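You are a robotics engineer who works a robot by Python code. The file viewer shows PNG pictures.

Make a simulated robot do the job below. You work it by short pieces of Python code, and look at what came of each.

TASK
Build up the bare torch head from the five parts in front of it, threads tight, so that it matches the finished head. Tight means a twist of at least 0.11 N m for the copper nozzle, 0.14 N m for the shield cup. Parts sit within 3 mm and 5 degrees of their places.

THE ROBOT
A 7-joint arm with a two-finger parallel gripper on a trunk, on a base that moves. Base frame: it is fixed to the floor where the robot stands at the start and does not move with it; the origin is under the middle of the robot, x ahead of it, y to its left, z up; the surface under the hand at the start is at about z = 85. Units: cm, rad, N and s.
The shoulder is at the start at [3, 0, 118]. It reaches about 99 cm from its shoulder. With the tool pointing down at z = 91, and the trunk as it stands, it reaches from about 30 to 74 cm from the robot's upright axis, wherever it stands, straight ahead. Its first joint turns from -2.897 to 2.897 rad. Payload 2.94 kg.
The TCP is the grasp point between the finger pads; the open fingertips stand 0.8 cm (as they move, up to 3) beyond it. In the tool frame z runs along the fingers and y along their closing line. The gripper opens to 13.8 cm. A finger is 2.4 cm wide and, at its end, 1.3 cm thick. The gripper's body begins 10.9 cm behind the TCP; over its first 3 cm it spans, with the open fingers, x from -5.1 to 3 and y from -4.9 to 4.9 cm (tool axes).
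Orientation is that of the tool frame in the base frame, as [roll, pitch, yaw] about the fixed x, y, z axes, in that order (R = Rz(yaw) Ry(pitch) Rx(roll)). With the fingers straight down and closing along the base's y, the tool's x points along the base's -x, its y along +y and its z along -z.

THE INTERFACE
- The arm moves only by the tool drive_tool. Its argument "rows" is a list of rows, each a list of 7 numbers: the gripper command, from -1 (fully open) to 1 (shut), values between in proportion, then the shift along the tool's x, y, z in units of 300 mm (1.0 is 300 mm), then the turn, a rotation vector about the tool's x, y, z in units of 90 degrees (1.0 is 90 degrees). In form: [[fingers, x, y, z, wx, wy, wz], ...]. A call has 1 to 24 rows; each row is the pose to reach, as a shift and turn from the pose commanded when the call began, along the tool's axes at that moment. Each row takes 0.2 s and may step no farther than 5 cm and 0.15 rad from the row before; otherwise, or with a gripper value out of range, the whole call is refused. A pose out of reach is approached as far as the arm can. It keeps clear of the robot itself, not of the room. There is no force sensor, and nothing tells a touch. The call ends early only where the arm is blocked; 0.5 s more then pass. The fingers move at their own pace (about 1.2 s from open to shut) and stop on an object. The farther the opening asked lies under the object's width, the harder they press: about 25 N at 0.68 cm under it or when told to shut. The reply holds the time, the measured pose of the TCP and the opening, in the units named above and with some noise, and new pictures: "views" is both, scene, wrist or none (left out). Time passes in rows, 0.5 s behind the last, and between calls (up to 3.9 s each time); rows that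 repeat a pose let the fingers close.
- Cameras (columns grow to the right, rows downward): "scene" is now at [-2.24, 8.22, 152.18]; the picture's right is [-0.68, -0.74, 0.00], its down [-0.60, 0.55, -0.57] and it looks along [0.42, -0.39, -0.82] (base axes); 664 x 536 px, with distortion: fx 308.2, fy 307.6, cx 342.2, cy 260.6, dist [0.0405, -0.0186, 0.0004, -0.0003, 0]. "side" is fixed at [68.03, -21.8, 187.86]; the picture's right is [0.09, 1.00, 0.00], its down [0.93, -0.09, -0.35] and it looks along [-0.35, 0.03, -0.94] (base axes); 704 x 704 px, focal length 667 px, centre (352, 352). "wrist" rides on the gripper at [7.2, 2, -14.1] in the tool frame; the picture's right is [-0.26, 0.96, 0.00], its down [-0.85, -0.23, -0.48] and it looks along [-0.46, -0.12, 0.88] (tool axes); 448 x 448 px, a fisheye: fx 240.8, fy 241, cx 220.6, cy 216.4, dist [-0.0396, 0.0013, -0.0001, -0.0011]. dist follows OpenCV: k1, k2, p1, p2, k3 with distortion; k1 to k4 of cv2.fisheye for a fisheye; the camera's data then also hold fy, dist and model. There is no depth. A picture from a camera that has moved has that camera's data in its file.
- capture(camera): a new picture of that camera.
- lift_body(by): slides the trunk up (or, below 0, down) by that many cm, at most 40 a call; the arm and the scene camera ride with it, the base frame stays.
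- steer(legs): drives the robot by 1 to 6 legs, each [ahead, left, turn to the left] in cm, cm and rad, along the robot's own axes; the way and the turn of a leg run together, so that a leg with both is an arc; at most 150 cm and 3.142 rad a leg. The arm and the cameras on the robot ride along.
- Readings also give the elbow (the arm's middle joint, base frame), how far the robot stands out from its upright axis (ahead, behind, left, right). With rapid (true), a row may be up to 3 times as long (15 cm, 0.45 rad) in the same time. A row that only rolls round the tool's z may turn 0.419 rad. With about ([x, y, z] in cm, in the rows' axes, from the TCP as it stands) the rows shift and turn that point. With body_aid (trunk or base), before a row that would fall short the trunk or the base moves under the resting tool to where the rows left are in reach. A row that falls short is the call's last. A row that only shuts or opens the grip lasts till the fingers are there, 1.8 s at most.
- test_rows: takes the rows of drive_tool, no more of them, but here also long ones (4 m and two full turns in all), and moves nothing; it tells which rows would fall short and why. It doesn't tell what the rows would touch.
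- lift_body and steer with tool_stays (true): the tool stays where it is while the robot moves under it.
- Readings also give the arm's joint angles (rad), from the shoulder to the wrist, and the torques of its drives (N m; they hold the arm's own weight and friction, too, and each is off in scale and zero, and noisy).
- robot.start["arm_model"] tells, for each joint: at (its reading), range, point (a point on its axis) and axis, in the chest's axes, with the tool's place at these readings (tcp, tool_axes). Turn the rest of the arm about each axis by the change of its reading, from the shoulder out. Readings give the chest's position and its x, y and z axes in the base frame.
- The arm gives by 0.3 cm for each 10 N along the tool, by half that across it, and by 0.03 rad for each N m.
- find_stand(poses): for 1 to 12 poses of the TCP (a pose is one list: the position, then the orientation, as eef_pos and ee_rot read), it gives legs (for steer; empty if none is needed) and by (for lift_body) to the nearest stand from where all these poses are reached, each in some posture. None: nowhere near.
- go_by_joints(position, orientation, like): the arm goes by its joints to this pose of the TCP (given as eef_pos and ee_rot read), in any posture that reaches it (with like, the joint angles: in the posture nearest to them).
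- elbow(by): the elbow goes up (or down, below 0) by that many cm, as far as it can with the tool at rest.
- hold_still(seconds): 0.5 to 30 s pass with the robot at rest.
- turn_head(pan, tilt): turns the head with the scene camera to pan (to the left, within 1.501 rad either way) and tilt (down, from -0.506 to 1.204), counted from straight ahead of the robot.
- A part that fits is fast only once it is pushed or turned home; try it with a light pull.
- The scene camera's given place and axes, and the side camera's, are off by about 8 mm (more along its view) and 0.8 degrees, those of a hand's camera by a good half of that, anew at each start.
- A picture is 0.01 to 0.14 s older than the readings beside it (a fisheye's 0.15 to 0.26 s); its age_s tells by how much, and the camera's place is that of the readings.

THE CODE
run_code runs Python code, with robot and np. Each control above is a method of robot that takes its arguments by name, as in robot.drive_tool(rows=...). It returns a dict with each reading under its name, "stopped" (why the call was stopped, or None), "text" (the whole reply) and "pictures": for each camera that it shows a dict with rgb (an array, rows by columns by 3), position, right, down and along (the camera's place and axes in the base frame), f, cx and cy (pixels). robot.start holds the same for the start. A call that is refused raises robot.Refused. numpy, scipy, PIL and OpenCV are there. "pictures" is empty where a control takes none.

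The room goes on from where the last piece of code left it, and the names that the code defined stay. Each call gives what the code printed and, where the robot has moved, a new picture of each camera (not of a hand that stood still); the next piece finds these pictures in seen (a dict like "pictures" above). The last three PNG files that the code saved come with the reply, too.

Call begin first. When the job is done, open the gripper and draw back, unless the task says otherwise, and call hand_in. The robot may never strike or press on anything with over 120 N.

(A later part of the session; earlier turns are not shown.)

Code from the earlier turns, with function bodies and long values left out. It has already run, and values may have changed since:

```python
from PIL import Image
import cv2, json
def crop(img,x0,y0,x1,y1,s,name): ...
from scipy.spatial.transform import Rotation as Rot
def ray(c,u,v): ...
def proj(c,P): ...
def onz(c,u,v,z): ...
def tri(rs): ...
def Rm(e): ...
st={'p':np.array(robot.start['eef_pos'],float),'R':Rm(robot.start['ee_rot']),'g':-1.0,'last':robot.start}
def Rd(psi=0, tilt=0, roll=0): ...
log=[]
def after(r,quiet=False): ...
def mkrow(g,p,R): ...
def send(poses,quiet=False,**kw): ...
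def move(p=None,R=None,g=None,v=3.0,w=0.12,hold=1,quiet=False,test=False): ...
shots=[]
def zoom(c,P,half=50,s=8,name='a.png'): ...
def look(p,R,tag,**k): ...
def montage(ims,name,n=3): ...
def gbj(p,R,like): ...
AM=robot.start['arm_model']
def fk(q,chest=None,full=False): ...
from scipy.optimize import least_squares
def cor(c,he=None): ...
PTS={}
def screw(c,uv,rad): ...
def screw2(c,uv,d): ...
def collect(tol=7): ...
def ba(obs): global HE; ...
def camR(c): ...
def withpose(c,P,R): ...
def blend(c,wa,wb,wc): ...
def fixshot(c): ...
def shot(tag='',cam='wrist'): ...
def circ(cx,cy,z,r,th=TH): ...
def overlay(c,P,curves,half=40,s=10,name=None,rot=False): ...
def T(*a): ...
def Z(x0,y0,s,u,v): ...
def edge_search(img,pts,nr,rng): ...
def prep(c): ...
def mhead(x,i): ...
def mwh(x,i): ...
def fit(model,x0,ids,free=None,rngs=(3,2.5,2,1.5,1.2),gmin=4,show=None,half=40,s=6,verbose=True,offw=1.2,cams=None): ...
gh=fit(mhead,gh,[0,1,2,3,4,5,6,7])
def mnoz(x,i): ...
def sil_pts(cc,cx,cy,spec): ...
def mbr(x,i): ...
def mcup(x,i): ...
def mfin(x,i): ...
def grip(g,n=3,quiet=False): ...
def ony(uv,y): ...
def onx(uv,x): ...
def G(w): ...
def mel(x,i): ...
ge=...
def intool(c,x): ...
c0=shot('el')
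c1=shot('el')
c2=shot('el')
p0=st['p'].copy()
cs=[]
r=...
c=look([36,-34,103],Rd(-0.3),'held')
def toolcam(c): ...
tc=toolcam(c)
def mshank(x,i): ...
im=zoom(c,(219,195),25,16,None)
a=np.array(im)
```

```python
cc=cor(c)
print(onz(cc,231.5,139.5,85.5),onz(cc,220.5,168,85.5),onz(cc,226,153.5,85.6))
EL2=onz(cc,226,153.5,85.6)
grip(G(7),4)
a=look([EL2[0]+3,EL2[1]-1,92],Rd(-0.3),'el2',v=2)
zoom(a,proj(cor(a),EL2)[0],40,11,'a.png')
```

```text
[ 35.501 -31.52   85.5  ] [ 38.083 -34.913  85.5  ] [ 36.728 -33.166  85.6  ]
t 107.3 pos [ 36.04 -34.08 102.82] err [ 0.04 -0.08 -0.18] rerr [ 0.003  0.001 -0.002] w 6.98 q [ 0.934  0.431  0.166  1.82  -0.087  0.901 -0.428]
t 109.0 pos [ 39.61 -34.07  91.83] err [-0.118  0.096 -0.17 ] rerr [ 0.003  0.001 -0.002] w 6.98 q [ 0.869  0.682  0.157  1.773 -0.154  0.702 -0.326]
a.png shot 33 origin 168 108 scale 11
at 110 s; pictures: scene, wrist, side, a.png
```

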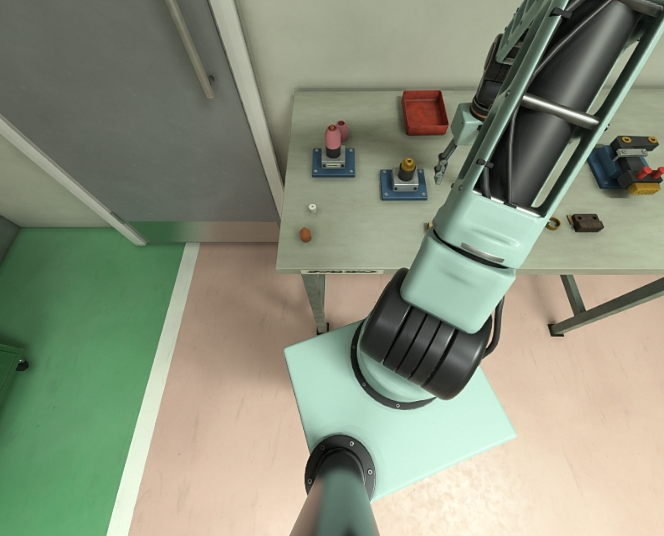

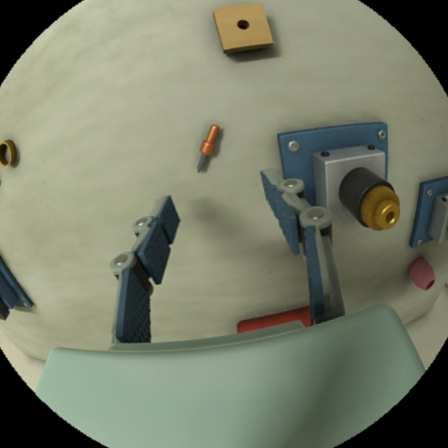

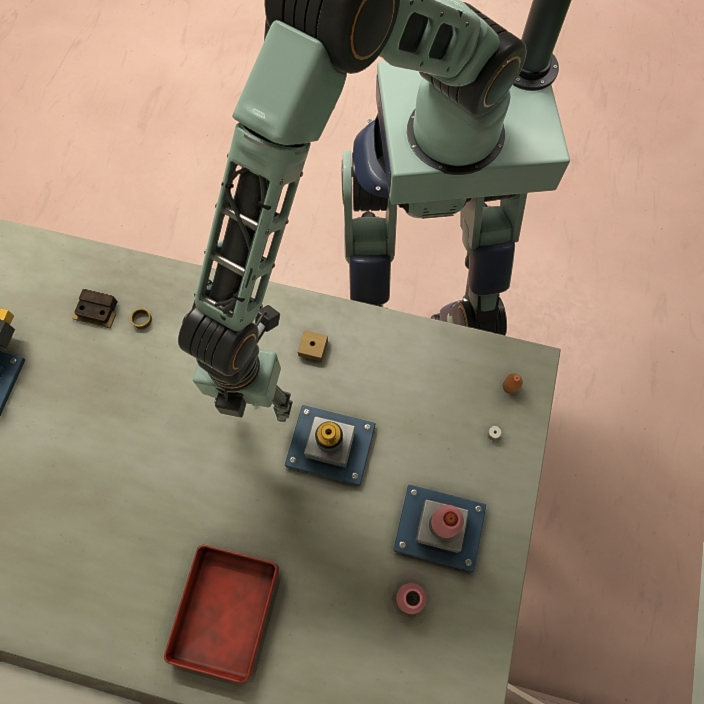

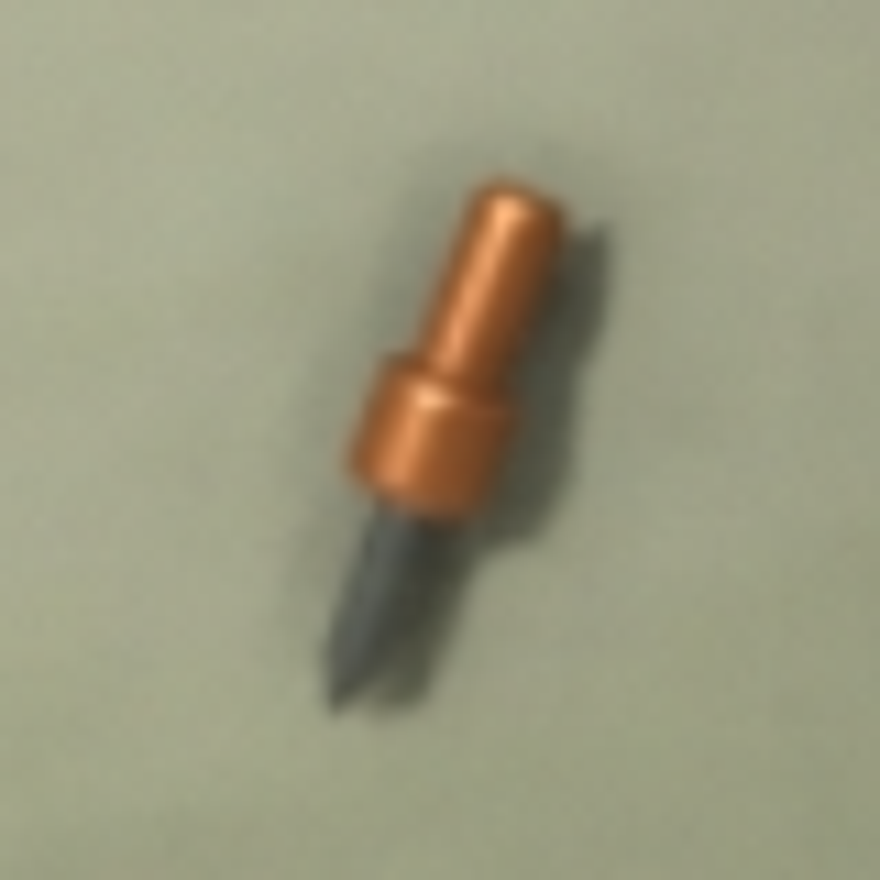

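```python
seq=[c0,c1,c2]+cs
ims=[]
for c_ in seq:
    a_=np.array(zoom(c_,(218,198),20,12,None)); a_=np.clip((a_/255.)**0.6*280,0,255).astype(np.uint8)
    for v in range(0,480,60): a_[v,::4]=(0,255,255)
    for u in range(0,480,60): a_[::4,u]=(0,255,255)
    ims.append(Image.fromarray(a_))
montage(ims,'a.png')
for L in log[-16:]: print(L[2]['clock'],L[2]['gripper_width'],L[2]['joint torques'])
```

```text
93.8 2.57 [-0.88, -14.44, 1.91, -3.72, -0.1, 0.12, 0.0]
94.3 2.57 [-0.92, -14.24, 1.48, -3.73, 0.0, 0.08, -0.03]
95.0 2.57 [-1.0, -13.83, 1.54, -3.77, -0.01, 0.04, 0.0]
95.8 1.57 [-0.83, -14.03, 1.35, -3.82, -0.02, 0.12, -0.02]
96.4 1.19 [-0.9, -14.14, 1.38, -3.67, -0.03, 0.11, -0.04]
97.2 1.19 [-0.7, -14.12, 1.44, -3.72, 0.02, 0.07, -0.03]
98.2 1.19 [-1.19, -14.08, 1.48, -3.78, -0.04, 0.06, -0.01]
99.1 1.19 [-0.79, -13.96, 1.45, -4.34, 0.02, 0.12, -0.05]
100.4 1.19 [-0.74, -13.31, 1.4, -4.5, -0.02, 0.18, -0.05]
101.9 1.19 [-0.96, -12.84, 1.44, -4.58, -0.05, 0.1, -0.02]
103.4 1.19 [-1.02, -12.05, 1.04, -6.08, 0.09, 0.19, -0.06]
104.8 0.42 [-1.05, -16.65, 1.49, -6.87, -0.1, 0.0, 0.01]
105.5 0.42 [-0.87, -16.34, 1.63, -6.94, -0.01, 0.1, -0.05]
107.3 6.98 [-0.98, -16.47, 1.44, -7.03, 0.01, 0.09, 0.0]
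109.0 6.98 [-0.69, -19.5, 1.77, -5.64, 0.0, -0.01, -0.03]
109.5 6.98 [-0.68, -19.37, 1.7, -5.86, -0.04, 0.07, -0.02]
at 110 s; pictures: a.png
```

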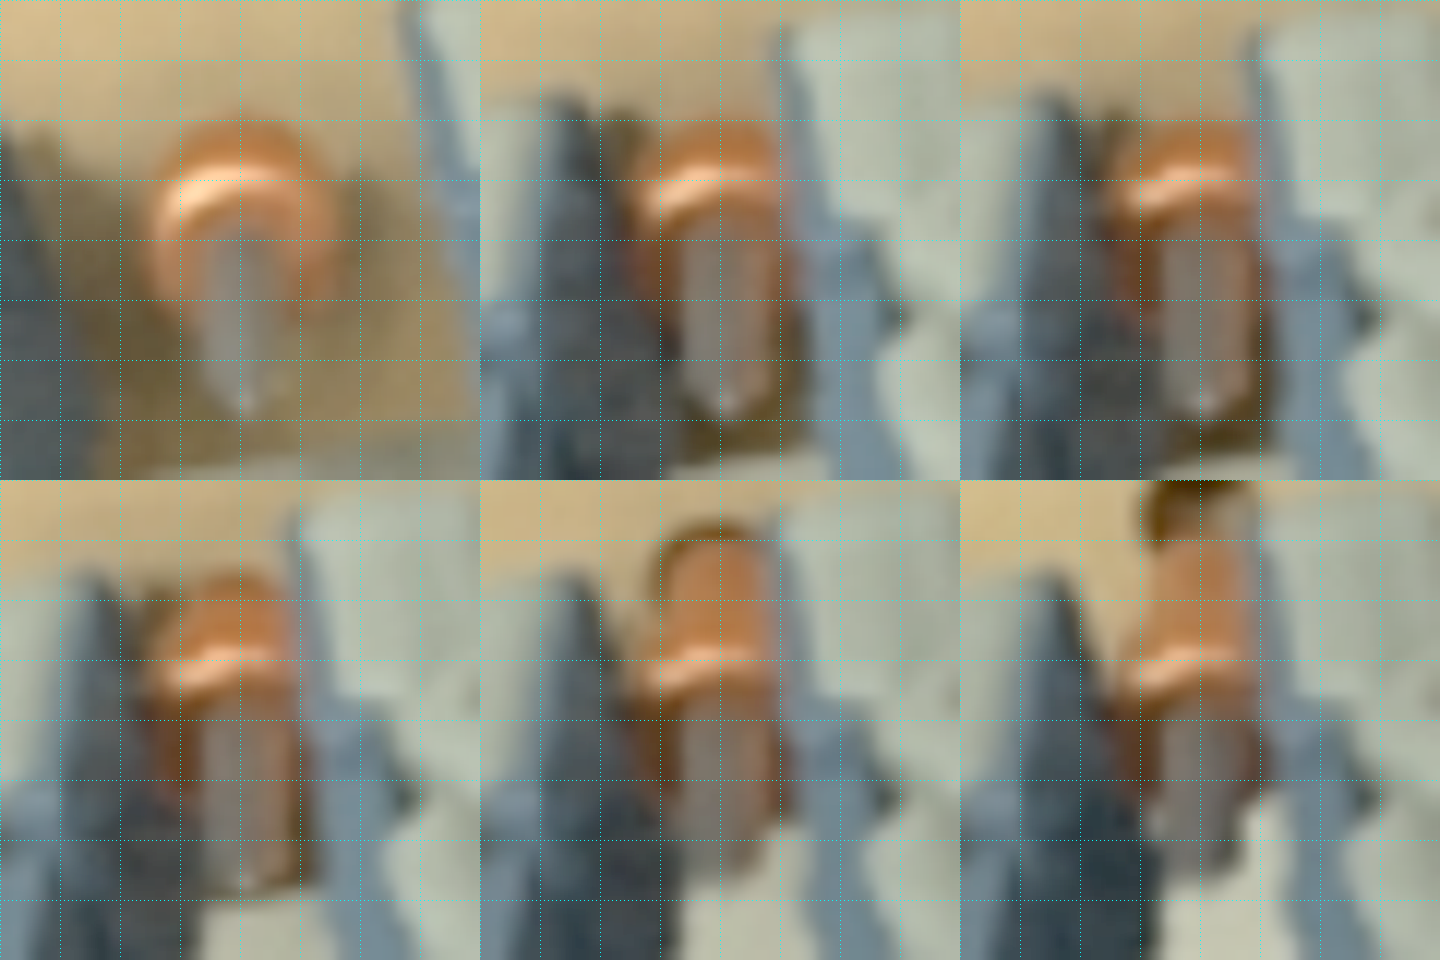

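```python
e1=a
grip(G(5),3)
move([36.7,-33.2,96],v=2)
e2=look([36.7,-33.2,93],Rd(0.9),'el2')
move([36.7,-33.2,94],Rd(2.22))
e3=look([36.7,-33.2,91],Rd(2.22),'el2')
def incam(cc,O,R):
    d=dict(cc); d['position']=R.T@(cc['position']-O)
    for k in ('right','down','along'): d[k]=R.T@cc[k]
    return d
def fit6(spec,pose,x0,ids,free,cams=None,rngs=(3,2,1.5,1.2),gmin=4,show=None,half=30,s=8,offw=1.2,prior=None,verbose=True):
    x=dict(x0); nf=len(free); cs={i:cor(shots[i]) for i in ids} if cams is None else cams
    off=np.zeros((len(ids),2))
    def pts_(y,i):
        O,R=pose(y); return sil_pts(incam(cs[i],O,R),0,0,spec(y,i))
    for rng in rngs:
        tg={}
        for j,i in enumerate(ids):
            pts,nr=pts_(x,i); q,g=edge_search(prep(shots[i]),pts+off[j],nr,rng); tg[i]=(q,nr,np.where(g>gmin,np.clip(g/15,0,1),0))
        def res(v):
            y=dict(x); y.update(zip(free,v[:nf])); o=[]; of=v[nf:].reshape(-1,2)
            for j,i in enumerate(ids):
                pts,_=pts_(y,i); q,nr,w=tg[i]; e=((pts+of[j]-q)*nr).sum(1)*w
                o.append(np.sign(e)*np.sqrt(2*0.4**2*(np.sqrt(1+(e/0.4)**2)-1)))
            pr=[np.array([(y[k]-x0[k])*0.3/sg for k,sg in prior.items()])] if prior else []
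            return np.concatenate(o+[(v[:nf]-np.array([x[k] for k in free]))*0.5,v[nf:]*offw]+pr)
        sol=least_squares(res,np.concatenate([[x[k] for k in free],off.ravel()]))
        x.update(zip(free,sol.x[:nf])); off=sol.x[nf:].reshape(-1,2)
    if verbose: print({k:round(float(v),3) for k,v in x.items()},'rms',round(float(np.sqrt((sol.fun**2).mean())),2),'off',np.round(off,1).tolist())
    if show:
        ims=[]
        for j,i in enumerate(ids):
            pts,_=pts_(x,i); pts=pts+off[j]; uv=(pts.max(0)+pts.min(0))/2
            x0_=int(round(uv[0]))-half;y0_=int(round(uv[1]))-half; a=np.array(zoom(shots[i],uv,half,s,None))
            for u,v in pts: cv2.circle(a,(int((u-x0_+.5)*s),int((v-y0_+.5)*s)),1,(0,255,255),-1)
            ims.append(Image.fromarray(a))
        if isinstance(show,list): show+=ims
        else: montage(ims,show,3)
    return x
def lpose(y):
    az=np.array([np.cos(y['h'])*np.cos(y['p']),np.sin(y['h'])*np.cos(y['p']),np.sin(y['p'])])
    ay=np.cross(az,[0,0,1.]); ay/=np.linalg.norm(ay); return np.array([y['x'],y['y'],y['z']]),np.stack([np.cross(ay,az),ay,az],1)
def espec(y,i):
    return [('s',-0.48,y['r'],0.48,y['r']),('s',-0.5-y['L']+.1,y['rs'],-0.6,y['rs']),('s',0.7,0.22,2.0,0.22),('s',2.0,0.22,2.46,0.03),
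            ('c',-0.5-y['L'],y['rs']-0.04,np.linspace(-.7,.7,5)),('c',0.48,y['r']-0.02,[-1.2,-0.9,0.9,1.2]),('c',-0.48,y['r']-0.02,[-1.2,-1.0,1.0,1.2])]
cc=cor(e1)
tip=onz(cc,*Z(168,108,11,335,715),85.56); end=onz(cc,*Z(168,108,11,522,195),85.56); d_=tip-end; print(tip,end,np.linalg.norm(d_))
cen=tip-d_/np.linalg.norm(d_)*2.46
gl=fit6(espec,lpose,dict(x=cen[0],y=cen[1],z=85.56,h=np.arctan2(d_[1],d_[0]),p=0,r=0.585,rs=0.38,L=1.5),[e1['id'],e2['id'],e3['id']],['x','y','z','h','p','r','rs','L'],show='a.png',half=34,s=7,rngs=(2,1.5,1.2))
```

```text
t 110.5 pos [ 39.61 -34.09  91.86] err [-0.118  0.076 -0.14 ] rerr [ 0.003  0.001 -0.002] w 5.0 q [ 0.871  0.681  0.159  1.775 -0.154  0.7   -0.326]
t 111.7 pos [ 36.77 -33.23  95.84] err [ 0.07 -0.03 -0.16] rerr [ 0.002  0.    -0.004] w 5.0 q [ 0.915  0.548  0.171  1.874 -0.133  0.731 -0.367]
t 114.1 pos [ 36.71 -33.27  93.15] err [ 0.01 -0.07  0.15] rerr [-0.004 -0.002  0.001] w 5.0 q [ 1.133  0.646  0.449  1.885 -0.419  0.7   -1.34 ]
t 117.4 pos [ 36.78 -33.24  94.02] err [ 0.08 -0.04  0.02] rerr [0.002 0.002 0.004] w 5.0 q [ 1.353  0.724  0.75   1.876 -0.674  0.817 -2.464]
t 118.2 pos [ 36.7  -33.1   90.94] err [ 0.    0.1  -0.06] rerr [-0.002  0.006  0.003] w 5.0 q [ 1.318  0.773  0.702  1.883 -0.721  0.759 -2.428]
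[ 38.116 -35.165  85.56 ] [ 35.357 -31.531  85.56 ] 4.563450358912418
{'x': 36.541, 'y': -33.174, 'z': 85.706, 'h': -0.931, 'p': -0.032, 'r': 0.572, 'rs': 0.19, 'L': 1.586} rms 0.27 off [[0.4, 0.2], [0.2, -0.2], [0.2, -0.2]]
at 119 s; pictures: scene, wrist, side, a.png
```

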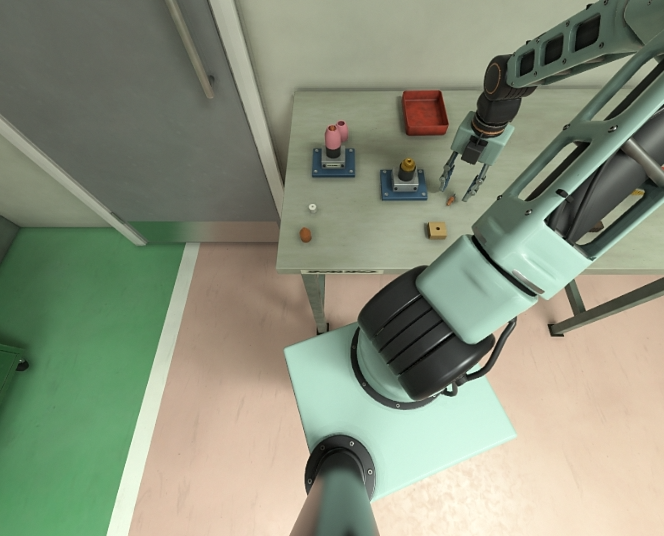

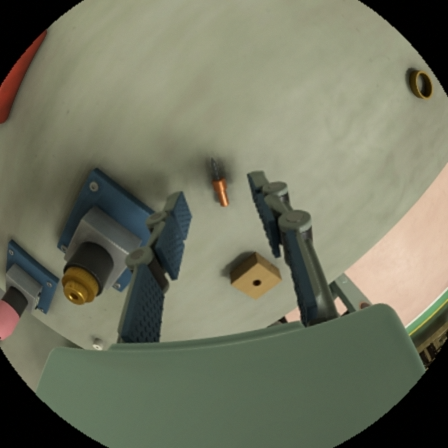

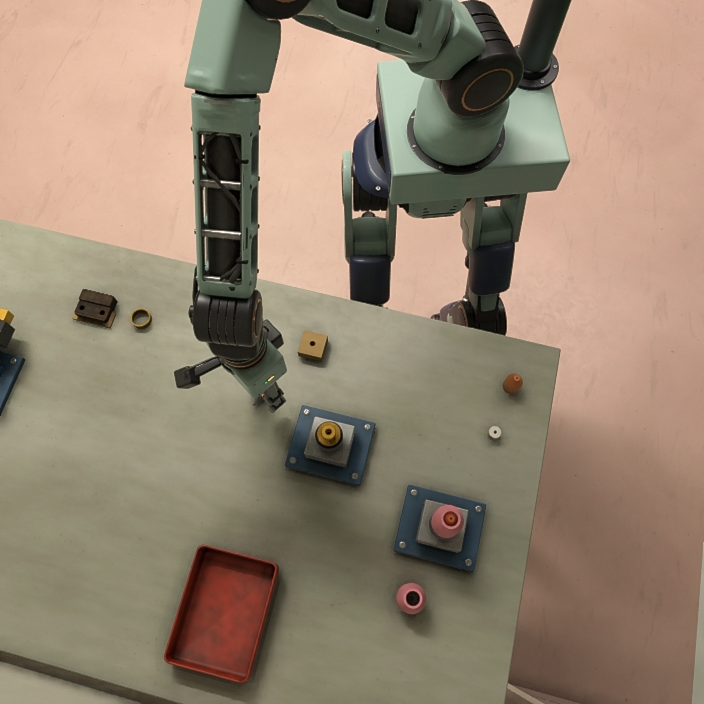

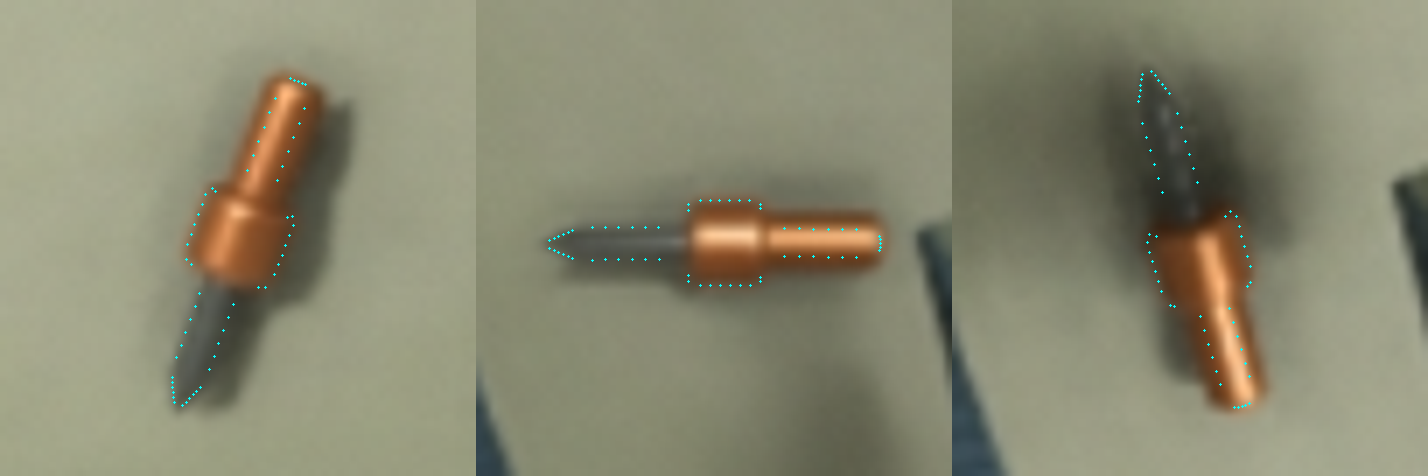

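```python
gl['rs']=0.4; gl['L']=1.62; gl['r']=0.59
gl=fit6(espec,lpose,gl,[e1['id'],e2['id'],e3['id']],['x','y','z','h','p','r','rs','L'],show='a.png',half=34,s=7,rngs=(0.9,0.8,0.7))
HC=np.array([45.46,-23.40]); ZT=94.29
def jac(q):
    P,R,pts=fk(q,full=True); J=np.zeros((6,7))
    for i in range(7):
        dq=np.array(q,float); dq[i]+=1e-5; P2,R2=fk(dq); J[:3,i]=(P2-P)/1e-5/100; J[3:,i]=Rot.from_matrix(R2@R.T).as_rotvec()/1e-5
    return J
def ik(P,R,q0,n=200):
    q=np.array(q0,float); rg=np.array(AM['range'])
    for _ in range(n):
        p_,R_=fk(q); e=np.r_[(P-p_)/100,Rot.from_matrix(R@R_.T).as_rotvec()]
        if np.linalg.norm(e)<1e-5: break
        J=jac(q); dq=J.T@np.linalg.solve(J@J.T+1e-4*np.eye(6),e); q=np.clip(q+dq*min(1,0.2/np.abs(dq).max()),rg[:,0],rg[:,1])
    return q,np.linalg.norm(e)
for phi in (0.7,0.9,1.1,1.3):
    R=Rd(phi+np.pi,-np.pi/2); P=np.r_[HC,95.5]-R[:,2]*2.4
    q,e=ik(P,R,[1.3,1.1,0.6,1.7,0,1.4,0.7]); print(phi,q,e,[np.round(x,1).tolist() for x in (fk(q,full=True)[2][3],fk(q,full=True)[2][5])])
seq=[(st['g'],np.array([36.7,-33.2,100]),Rd(2.22))]+[(st['g'],np.array([36.7,-33.2,100]),Rd(a_)) for a_ in (1,0,-1,-2.2)]
R=Rd(0.9+np.pi,-np.pi/2)
seq+=[(st['g'],np.array([38,-33.2,100]),Rd(0.9+np.pi,-0.8)),(st['g'],np.array([40,-31,100]),R),(st['g'],np.r_[HC,95.5]-R[:,2]*2.4,R)]
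print(robot.test_rows(rows=[mkrow(*s_) for s_ in seq])['text'])
```

```text
{'x': 36.549, 'y': -33.159, 'z': 85.595, 'h': -0.941, 'p': 0.005, 'r': 0.58, 'rs': 0.409, 'L': 1.598} rms 0.17 off [[0.3, 0.1], [0.0, -0.0], [0.3, -0.2]]
0.7 [1.728 1.417 0.747 1.701 0.678 1.101 0.594] 3.371763059832456e-08 [[-0.3, -35.9, 121.2], [22.8, -42.5, 95.5]]
0.9 [1.586 1.431 0.71  1.48  0.583 1.327 0.711] 3.082615629683549e-07 [[4.7, -36.1, 120.5], [27.1, -46.6, 95.5]]
1.1 [1.443 1.481 0.689 1.235 0.503 1.559 0.801] 2.854958084819575e-07 [[9.8, -35.6, 118.7], [32.0, -49.8, 95.5]]
1.3 [1.292 1.562 0.685 0.949 0.434 1.806 0.874] 5.369166121016333e-08 [[15.0, -34.1, 115.8], [37.5, -51.9, 95.5]]
would fall short: row 4, 5, 6, 7, 8 (row 4: joint 7 at its end (1 is at the shoulder); short by 0.0 cm and 2.077 rad; another posture of the arm reaches the last pose; with body_aid the robot looks for a place from which the rows are in reach)
at 119 s; pictures: scene, wrist, side, a.png
```

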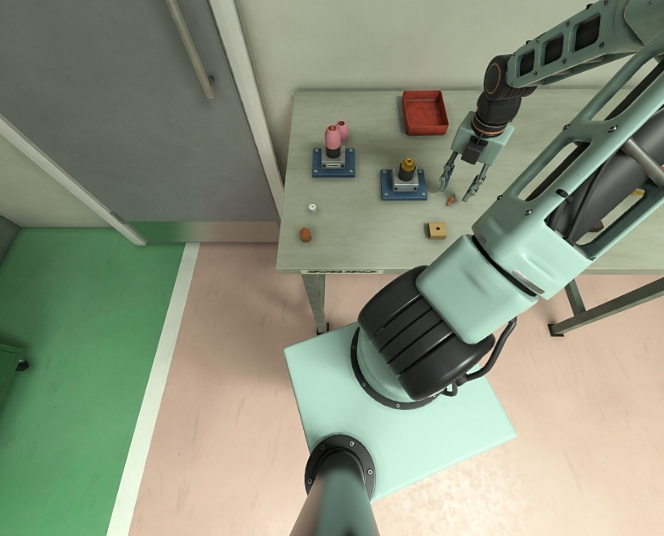

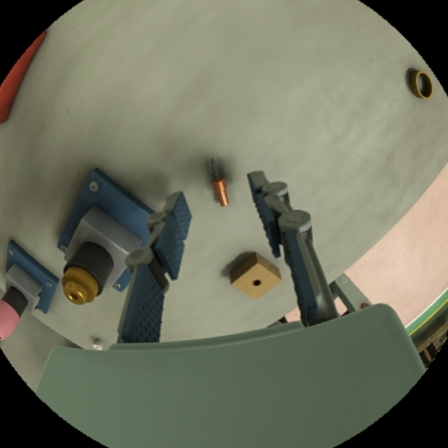

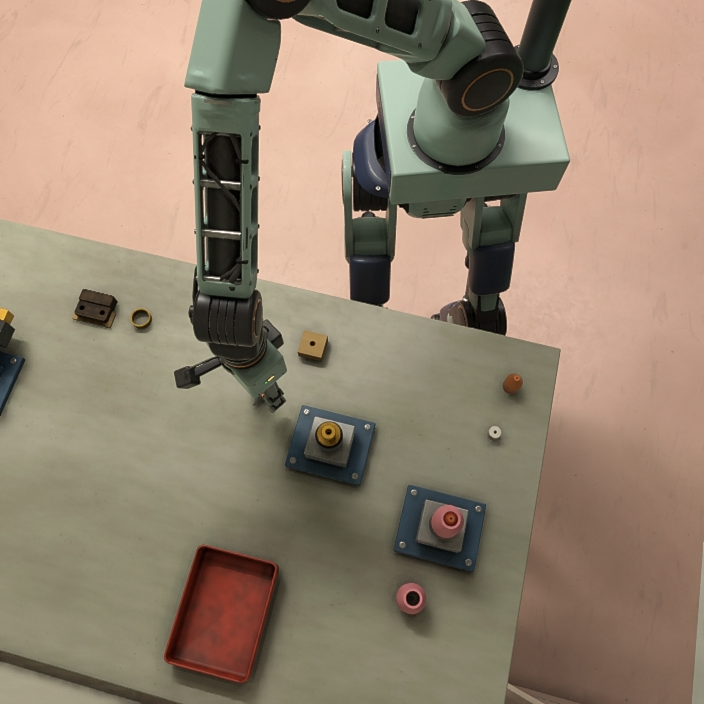

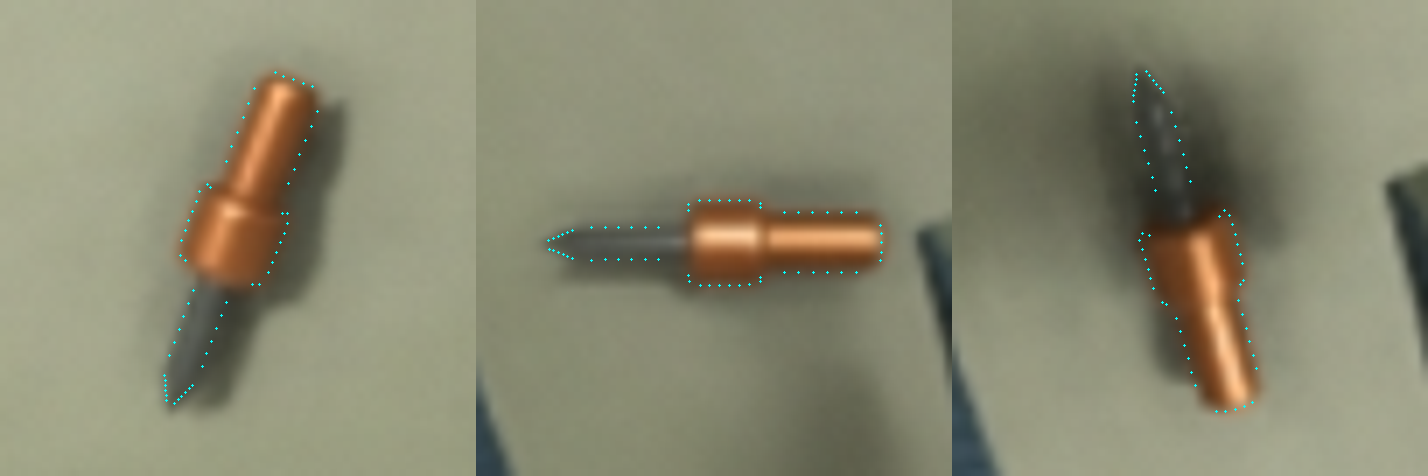

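```python
grip(G(1.2),4,True)
move([37,-34,102])
move(R=Rd(0.0)); move(R=Rd(-2.24))
RH=Rd(0.9+np.pi,-np.pi/2)
print(move([40,-31,102],RH,test=True))
move([38,-33,102],Rd(-2.24,-0.8))
r=move([40,-31,102],RH); print(r['elbow'])
```

```text
t 121.5 pos [ 37.05 -34.03 101.92] err [ 0.05 -0.03 -0.08] rerr [-0.002  0.006  0.003] w 1.18 q [ 1.44   0.618  0.873  1.805 -0.564  0.99  -2.555]
t 125.6 pos [ 37.03 -34.04 101.97] err [ 0.03 -0.04 -0.03] rerr [ 0.005 -0.002 -0.002] w 1.18 q [ 1.072  0.48   0.36   1.803 -0.204  0.897 -0.62 ]
t 129.8 pos [ 37.04 -34.06 101.97] err [ 0.04 -0.06 -0.03] rerr [ 0.002 -0.002  0.   ] w 1.18 q [ 0.677  0.459 -0.138  1.805  0.084  0.885  1.386]
every row is in reach
t 131.8 pos [ 38.07 -32.94 102.06] err [0.07 0.06 0.06] rerr [ 0.001 -0.005  0.001] w 1.18 q [1.223 0.719 0.131 1.635 0.66  1.267 0.768]
t 133.8 pos [ 40.03 -31.   101.97] err [ 0.03  0.   -0.03] rerr [-0.002 -0.001  0.001] w 1.18 q [1.41  1.182 0.311 1.419 0.906 1.682 0.611]
[9.44, -33.67, 128.75]
at 134 s; pictures: scene, wrist, side
```

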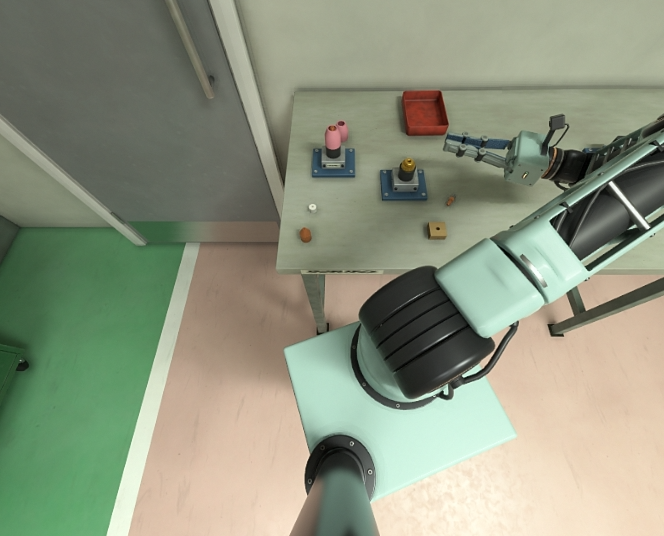

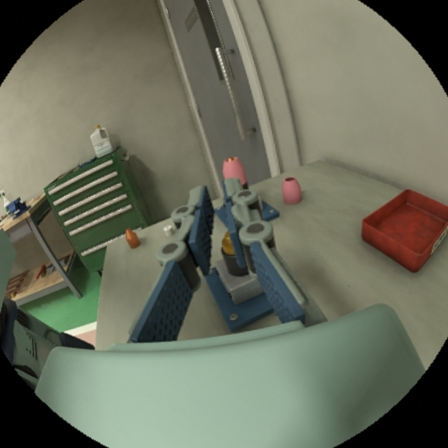

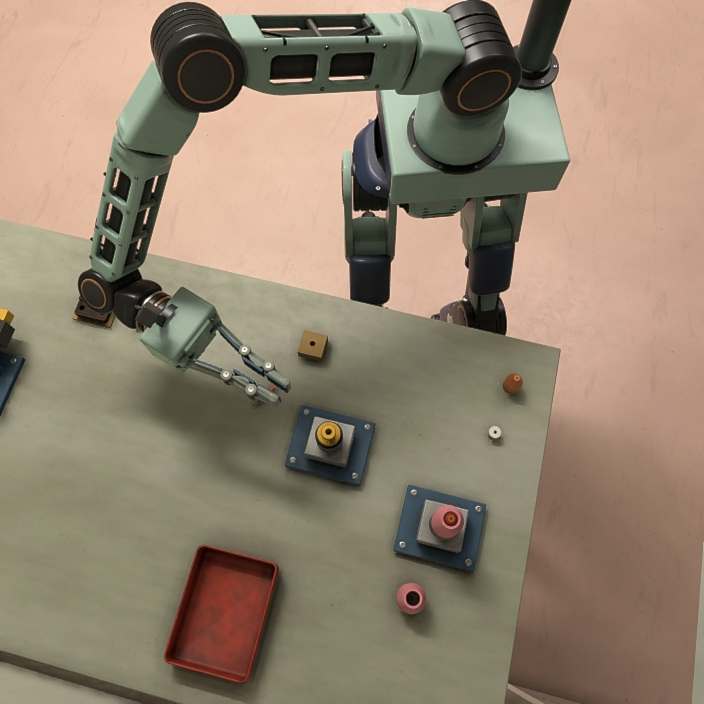

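```python
PH=np.r_[HC,0]-RH[:,2]*2.4
move(PH+[0,0,102])
h1=look(PH+[0,0,97.6],RH,'hz',v=1.5)
h2=look(PH+[0,0,96.2],RH,'hz',v=0.7)
print(st['last']['elbow'],st['last']['joint torques'])
cv_=lambda: [circ(*HC,ZT,0.43),circ(*HC,ZT,1.07),circ(*HC,93.47,1.66),circ(*HC,92.5,2.0)]
montage([overlay(c_,np.r_[HC,ZT],cv_(),40,8) for c_ in (h1,h2)],'a.png')
```

```text
t 135.0 pos [ 43.87 -25.33 102.  ] err [-0.098 -0.05   0.   ] rerr [-0.004 -0.001  0.001] w 1.18 q [1.365 1.136 0.372 1.58  0.949 1.536 0.555]
t 136.0 pos [ 43.93 -25.27  97.49] err [-0.038  0.01  -0.11 ] rerr [-0.001 -0.     0.001] w 1.18 q [1.346 1.241 0.351 1.513 0.932 1.527 0.515]
t 137.4 pos [ 44.03 -25.25  96.1 ] err [ 0.062  0.03  -0.1  ] rerr [-0.002 -0.001 -0.002] w 1.18 q [1.34  1.272 0.344 1.491 0.927 1.525 0.504]
[12.09, -34.39, 125.44] [-1.03, -20.94, 5.85, -2.56, 0.91, 1.59, -0.06]
at 138 s; pictures: scene, wrist, side, a.png
```

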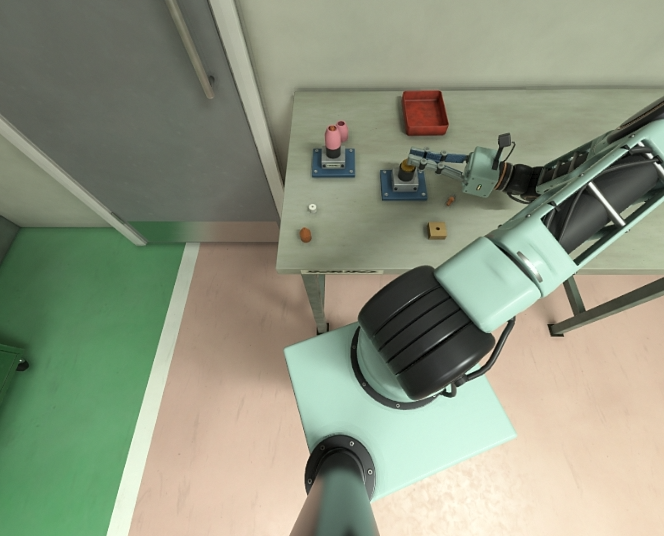

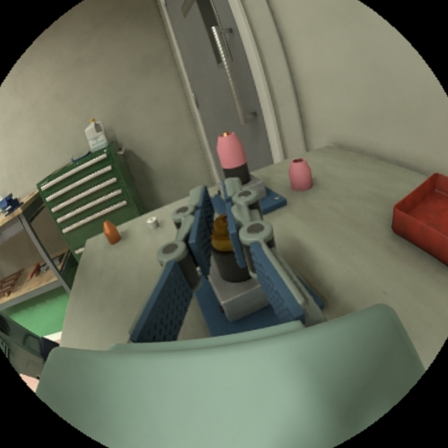

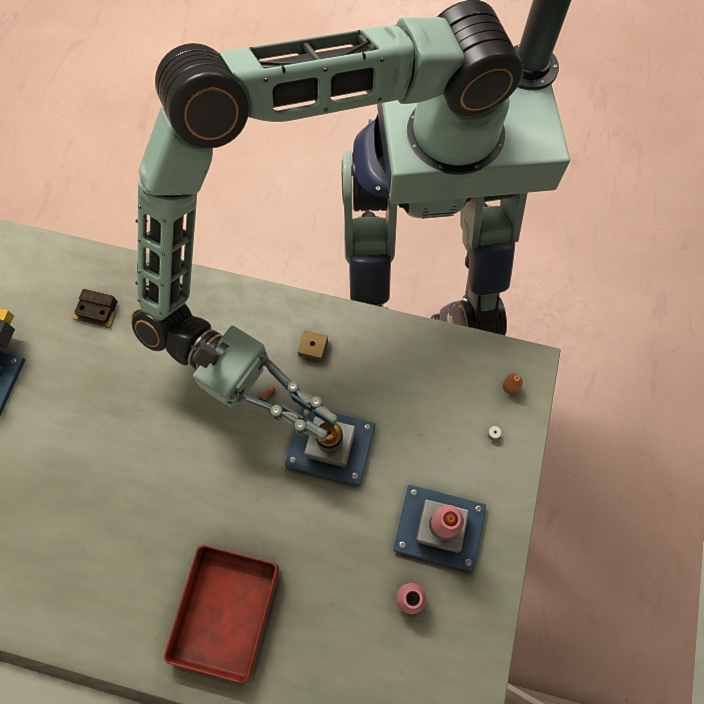

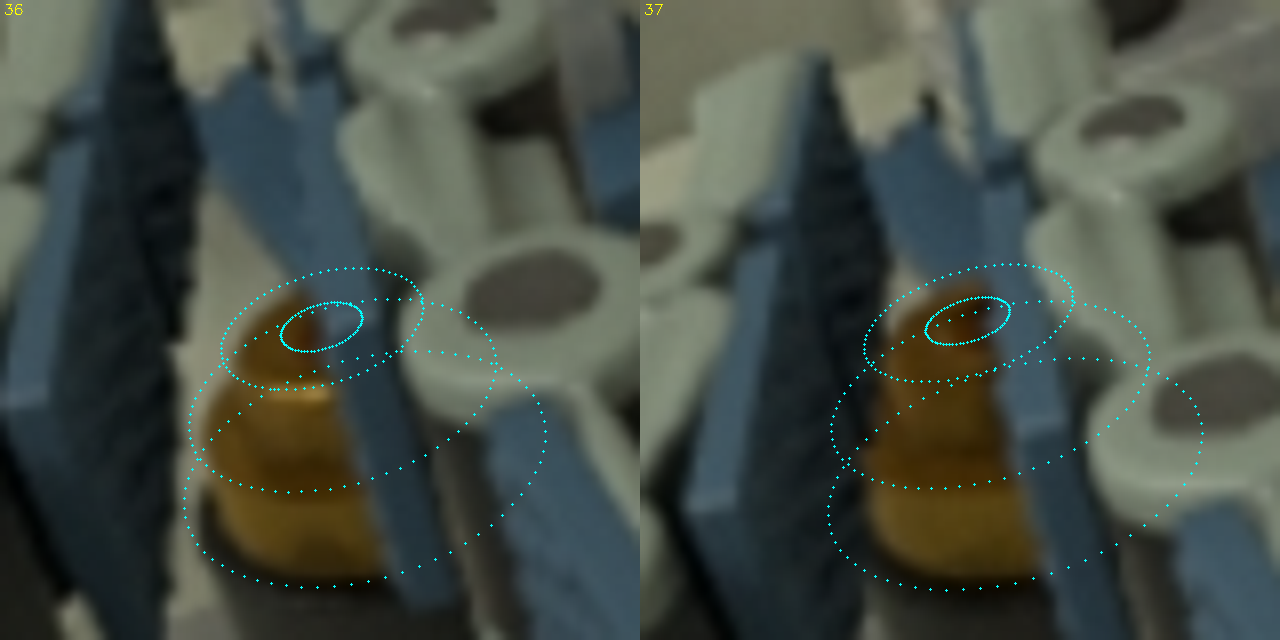

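```python
move(PH+[0,0,97.6],v=0.7); grip(G(9),5,True)
h3=look(PH+[0,0,97.5],RH,'hz')
h4=look(PH+[0,0,96.2],RH,'hz',v=0.7)
def mhead2(x,i):
    return [('c',x['zk'],x['r2'],'near'),('s',x['zk']-2.5,x['r3'],x['zk'],x['r3']),('c',x['zt']-0.04,x['r1']-0.02,'far'),('s',x['zk']+.1,x['r2'],x['zs'],x['r2']),('s',x['zs']+.45,x['r1'],x['zt']-.1,x['r1']),('c',x['zk']-3.0,x['r3'],[0.0])][:5]
A=[Image.new('RGB',(480,480))]
for h_ in (h3,h4):
    g_=fit(mhead2,gh,[h_['id']],free=['r3'],offw=0.01,show=A,half=40,s=9,rngs=(2,1.5,1.2))
montage(A[1:],'a.png')
obs=collect(3); print([(o[0],o[1],np.round(o[2]-proj(cor(shots[o[0]]),PTS[o[1]])[0],2).tolist()) for o in obs if o[0]>21])
zoom(h4,proj(cor(h4),np.r_[HC,ZT-0.7])[0],32,14,'b.png')
```

```text
t 138.7 pos [ 43.86 -25.35  97.76] err [-0.108 -0.07   0.16 ] rerr [-0.004  0.    -0.001] w 1.18 q [1.346 1.237 0.349 1.517 0.932 1.525 0.515]
t 141.2 pos [ 43.98 -25.29  97.37] err [ 0.012 -0.01  -0.13 ] rerr [-0.002 -0.    -0.002] w 8.97 q [1.346 1.241 0.349 1.513 0.932 1.527 0.513]
t 142.6 pos [ 43.94 -25.28  96.17] err [-0.028 -0.    -0.03 ] rerr [-0.005 -0.001  0.001] w 8.97 q [1.34  1.272 0.342 1.491 0.927 1.525 0.503]
{'x': 45.446, 'y': -23.388, 'zt': 94.291, 'rb': 0.425, 'r1': 1.07, 'zs': 93.47, 'r2': 1.661, 'zk': 92.528, 'r3': 1.986} rms 0.28 off [[1.6, 1.8]]
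{'x': 45.446, 'y': -23.388, 'zt': 94.291, 'rb': 0.425, 'r1': 1.07, 'zs': 93.47, 'r2': 1.661, 'zk': 92.528, 'r3': 1.98} rms 0.38 off [[1.6, 1.0]]
[(22, 'h0', [1.39, 0.56]), (23, 'h1', [0.84, 0.36]), (23, 'f0', [0.47, 0.39]), (24, 'h0', [0.33, 0.05]), (24, 'h1', [0.25, 0.03]), (24, 'f0', [0.09, -0.1]), (25, 'h0', [0.12, 0.09]), (25, 'h1', [0.13, 0.09]), (25, 'f0', [-0.02, -0.01]), (26, 'h0', [0.33, 0.1]), (26, 'h1', [0.37, -0.06]), (26, 'f0', [0.31, -0.1]), (27, 'h0', [-2.12, 0.92]), (27, 'h1', [0.34, -0.06]), (27, 'f0', [0.16, -0.06]), (28, 'h1', [0.24, -0.02]), (28, 'f0', [0.21, 0.0]), (29, 'h1', [0.77, 0.18]), (29, 'f0', [0.44, 0.19]), (30, 'h1', [0.49, 0.1]), (30, 'f0', [0.28, 0.0]), (31, 'h1', [0.34, 0.35]), (31, 'f0', [0.28, 0.24]), (32, 'h0', [-0.19, 0.06]), (32, 'h1', [-0.18, 0.08]), (32, 'h2', [-0.08, 0.34]), (33, 'h0', [0.29, 0.43]), (33, 'h1', [0.33, 0.42]), (33, 'f0', [0.3, 0.24]), (34, 'h0', [0.35, -0.08]), (34, 'h2', [-0.15, 0.05]), (35, 'h2', [0.08, -0.05]), (35, 'f0', [0.33, 0.27]), (38, 'h2', [0.97, 1.34]), (39, 'h2', [1.18, 0.79]), (39, 'f2', [-0.05, 0.6])]
b.png shot 39 origin 194 194 scale 14
at 143 s; pictures: scene, wrist, side, a.png, b.png
```

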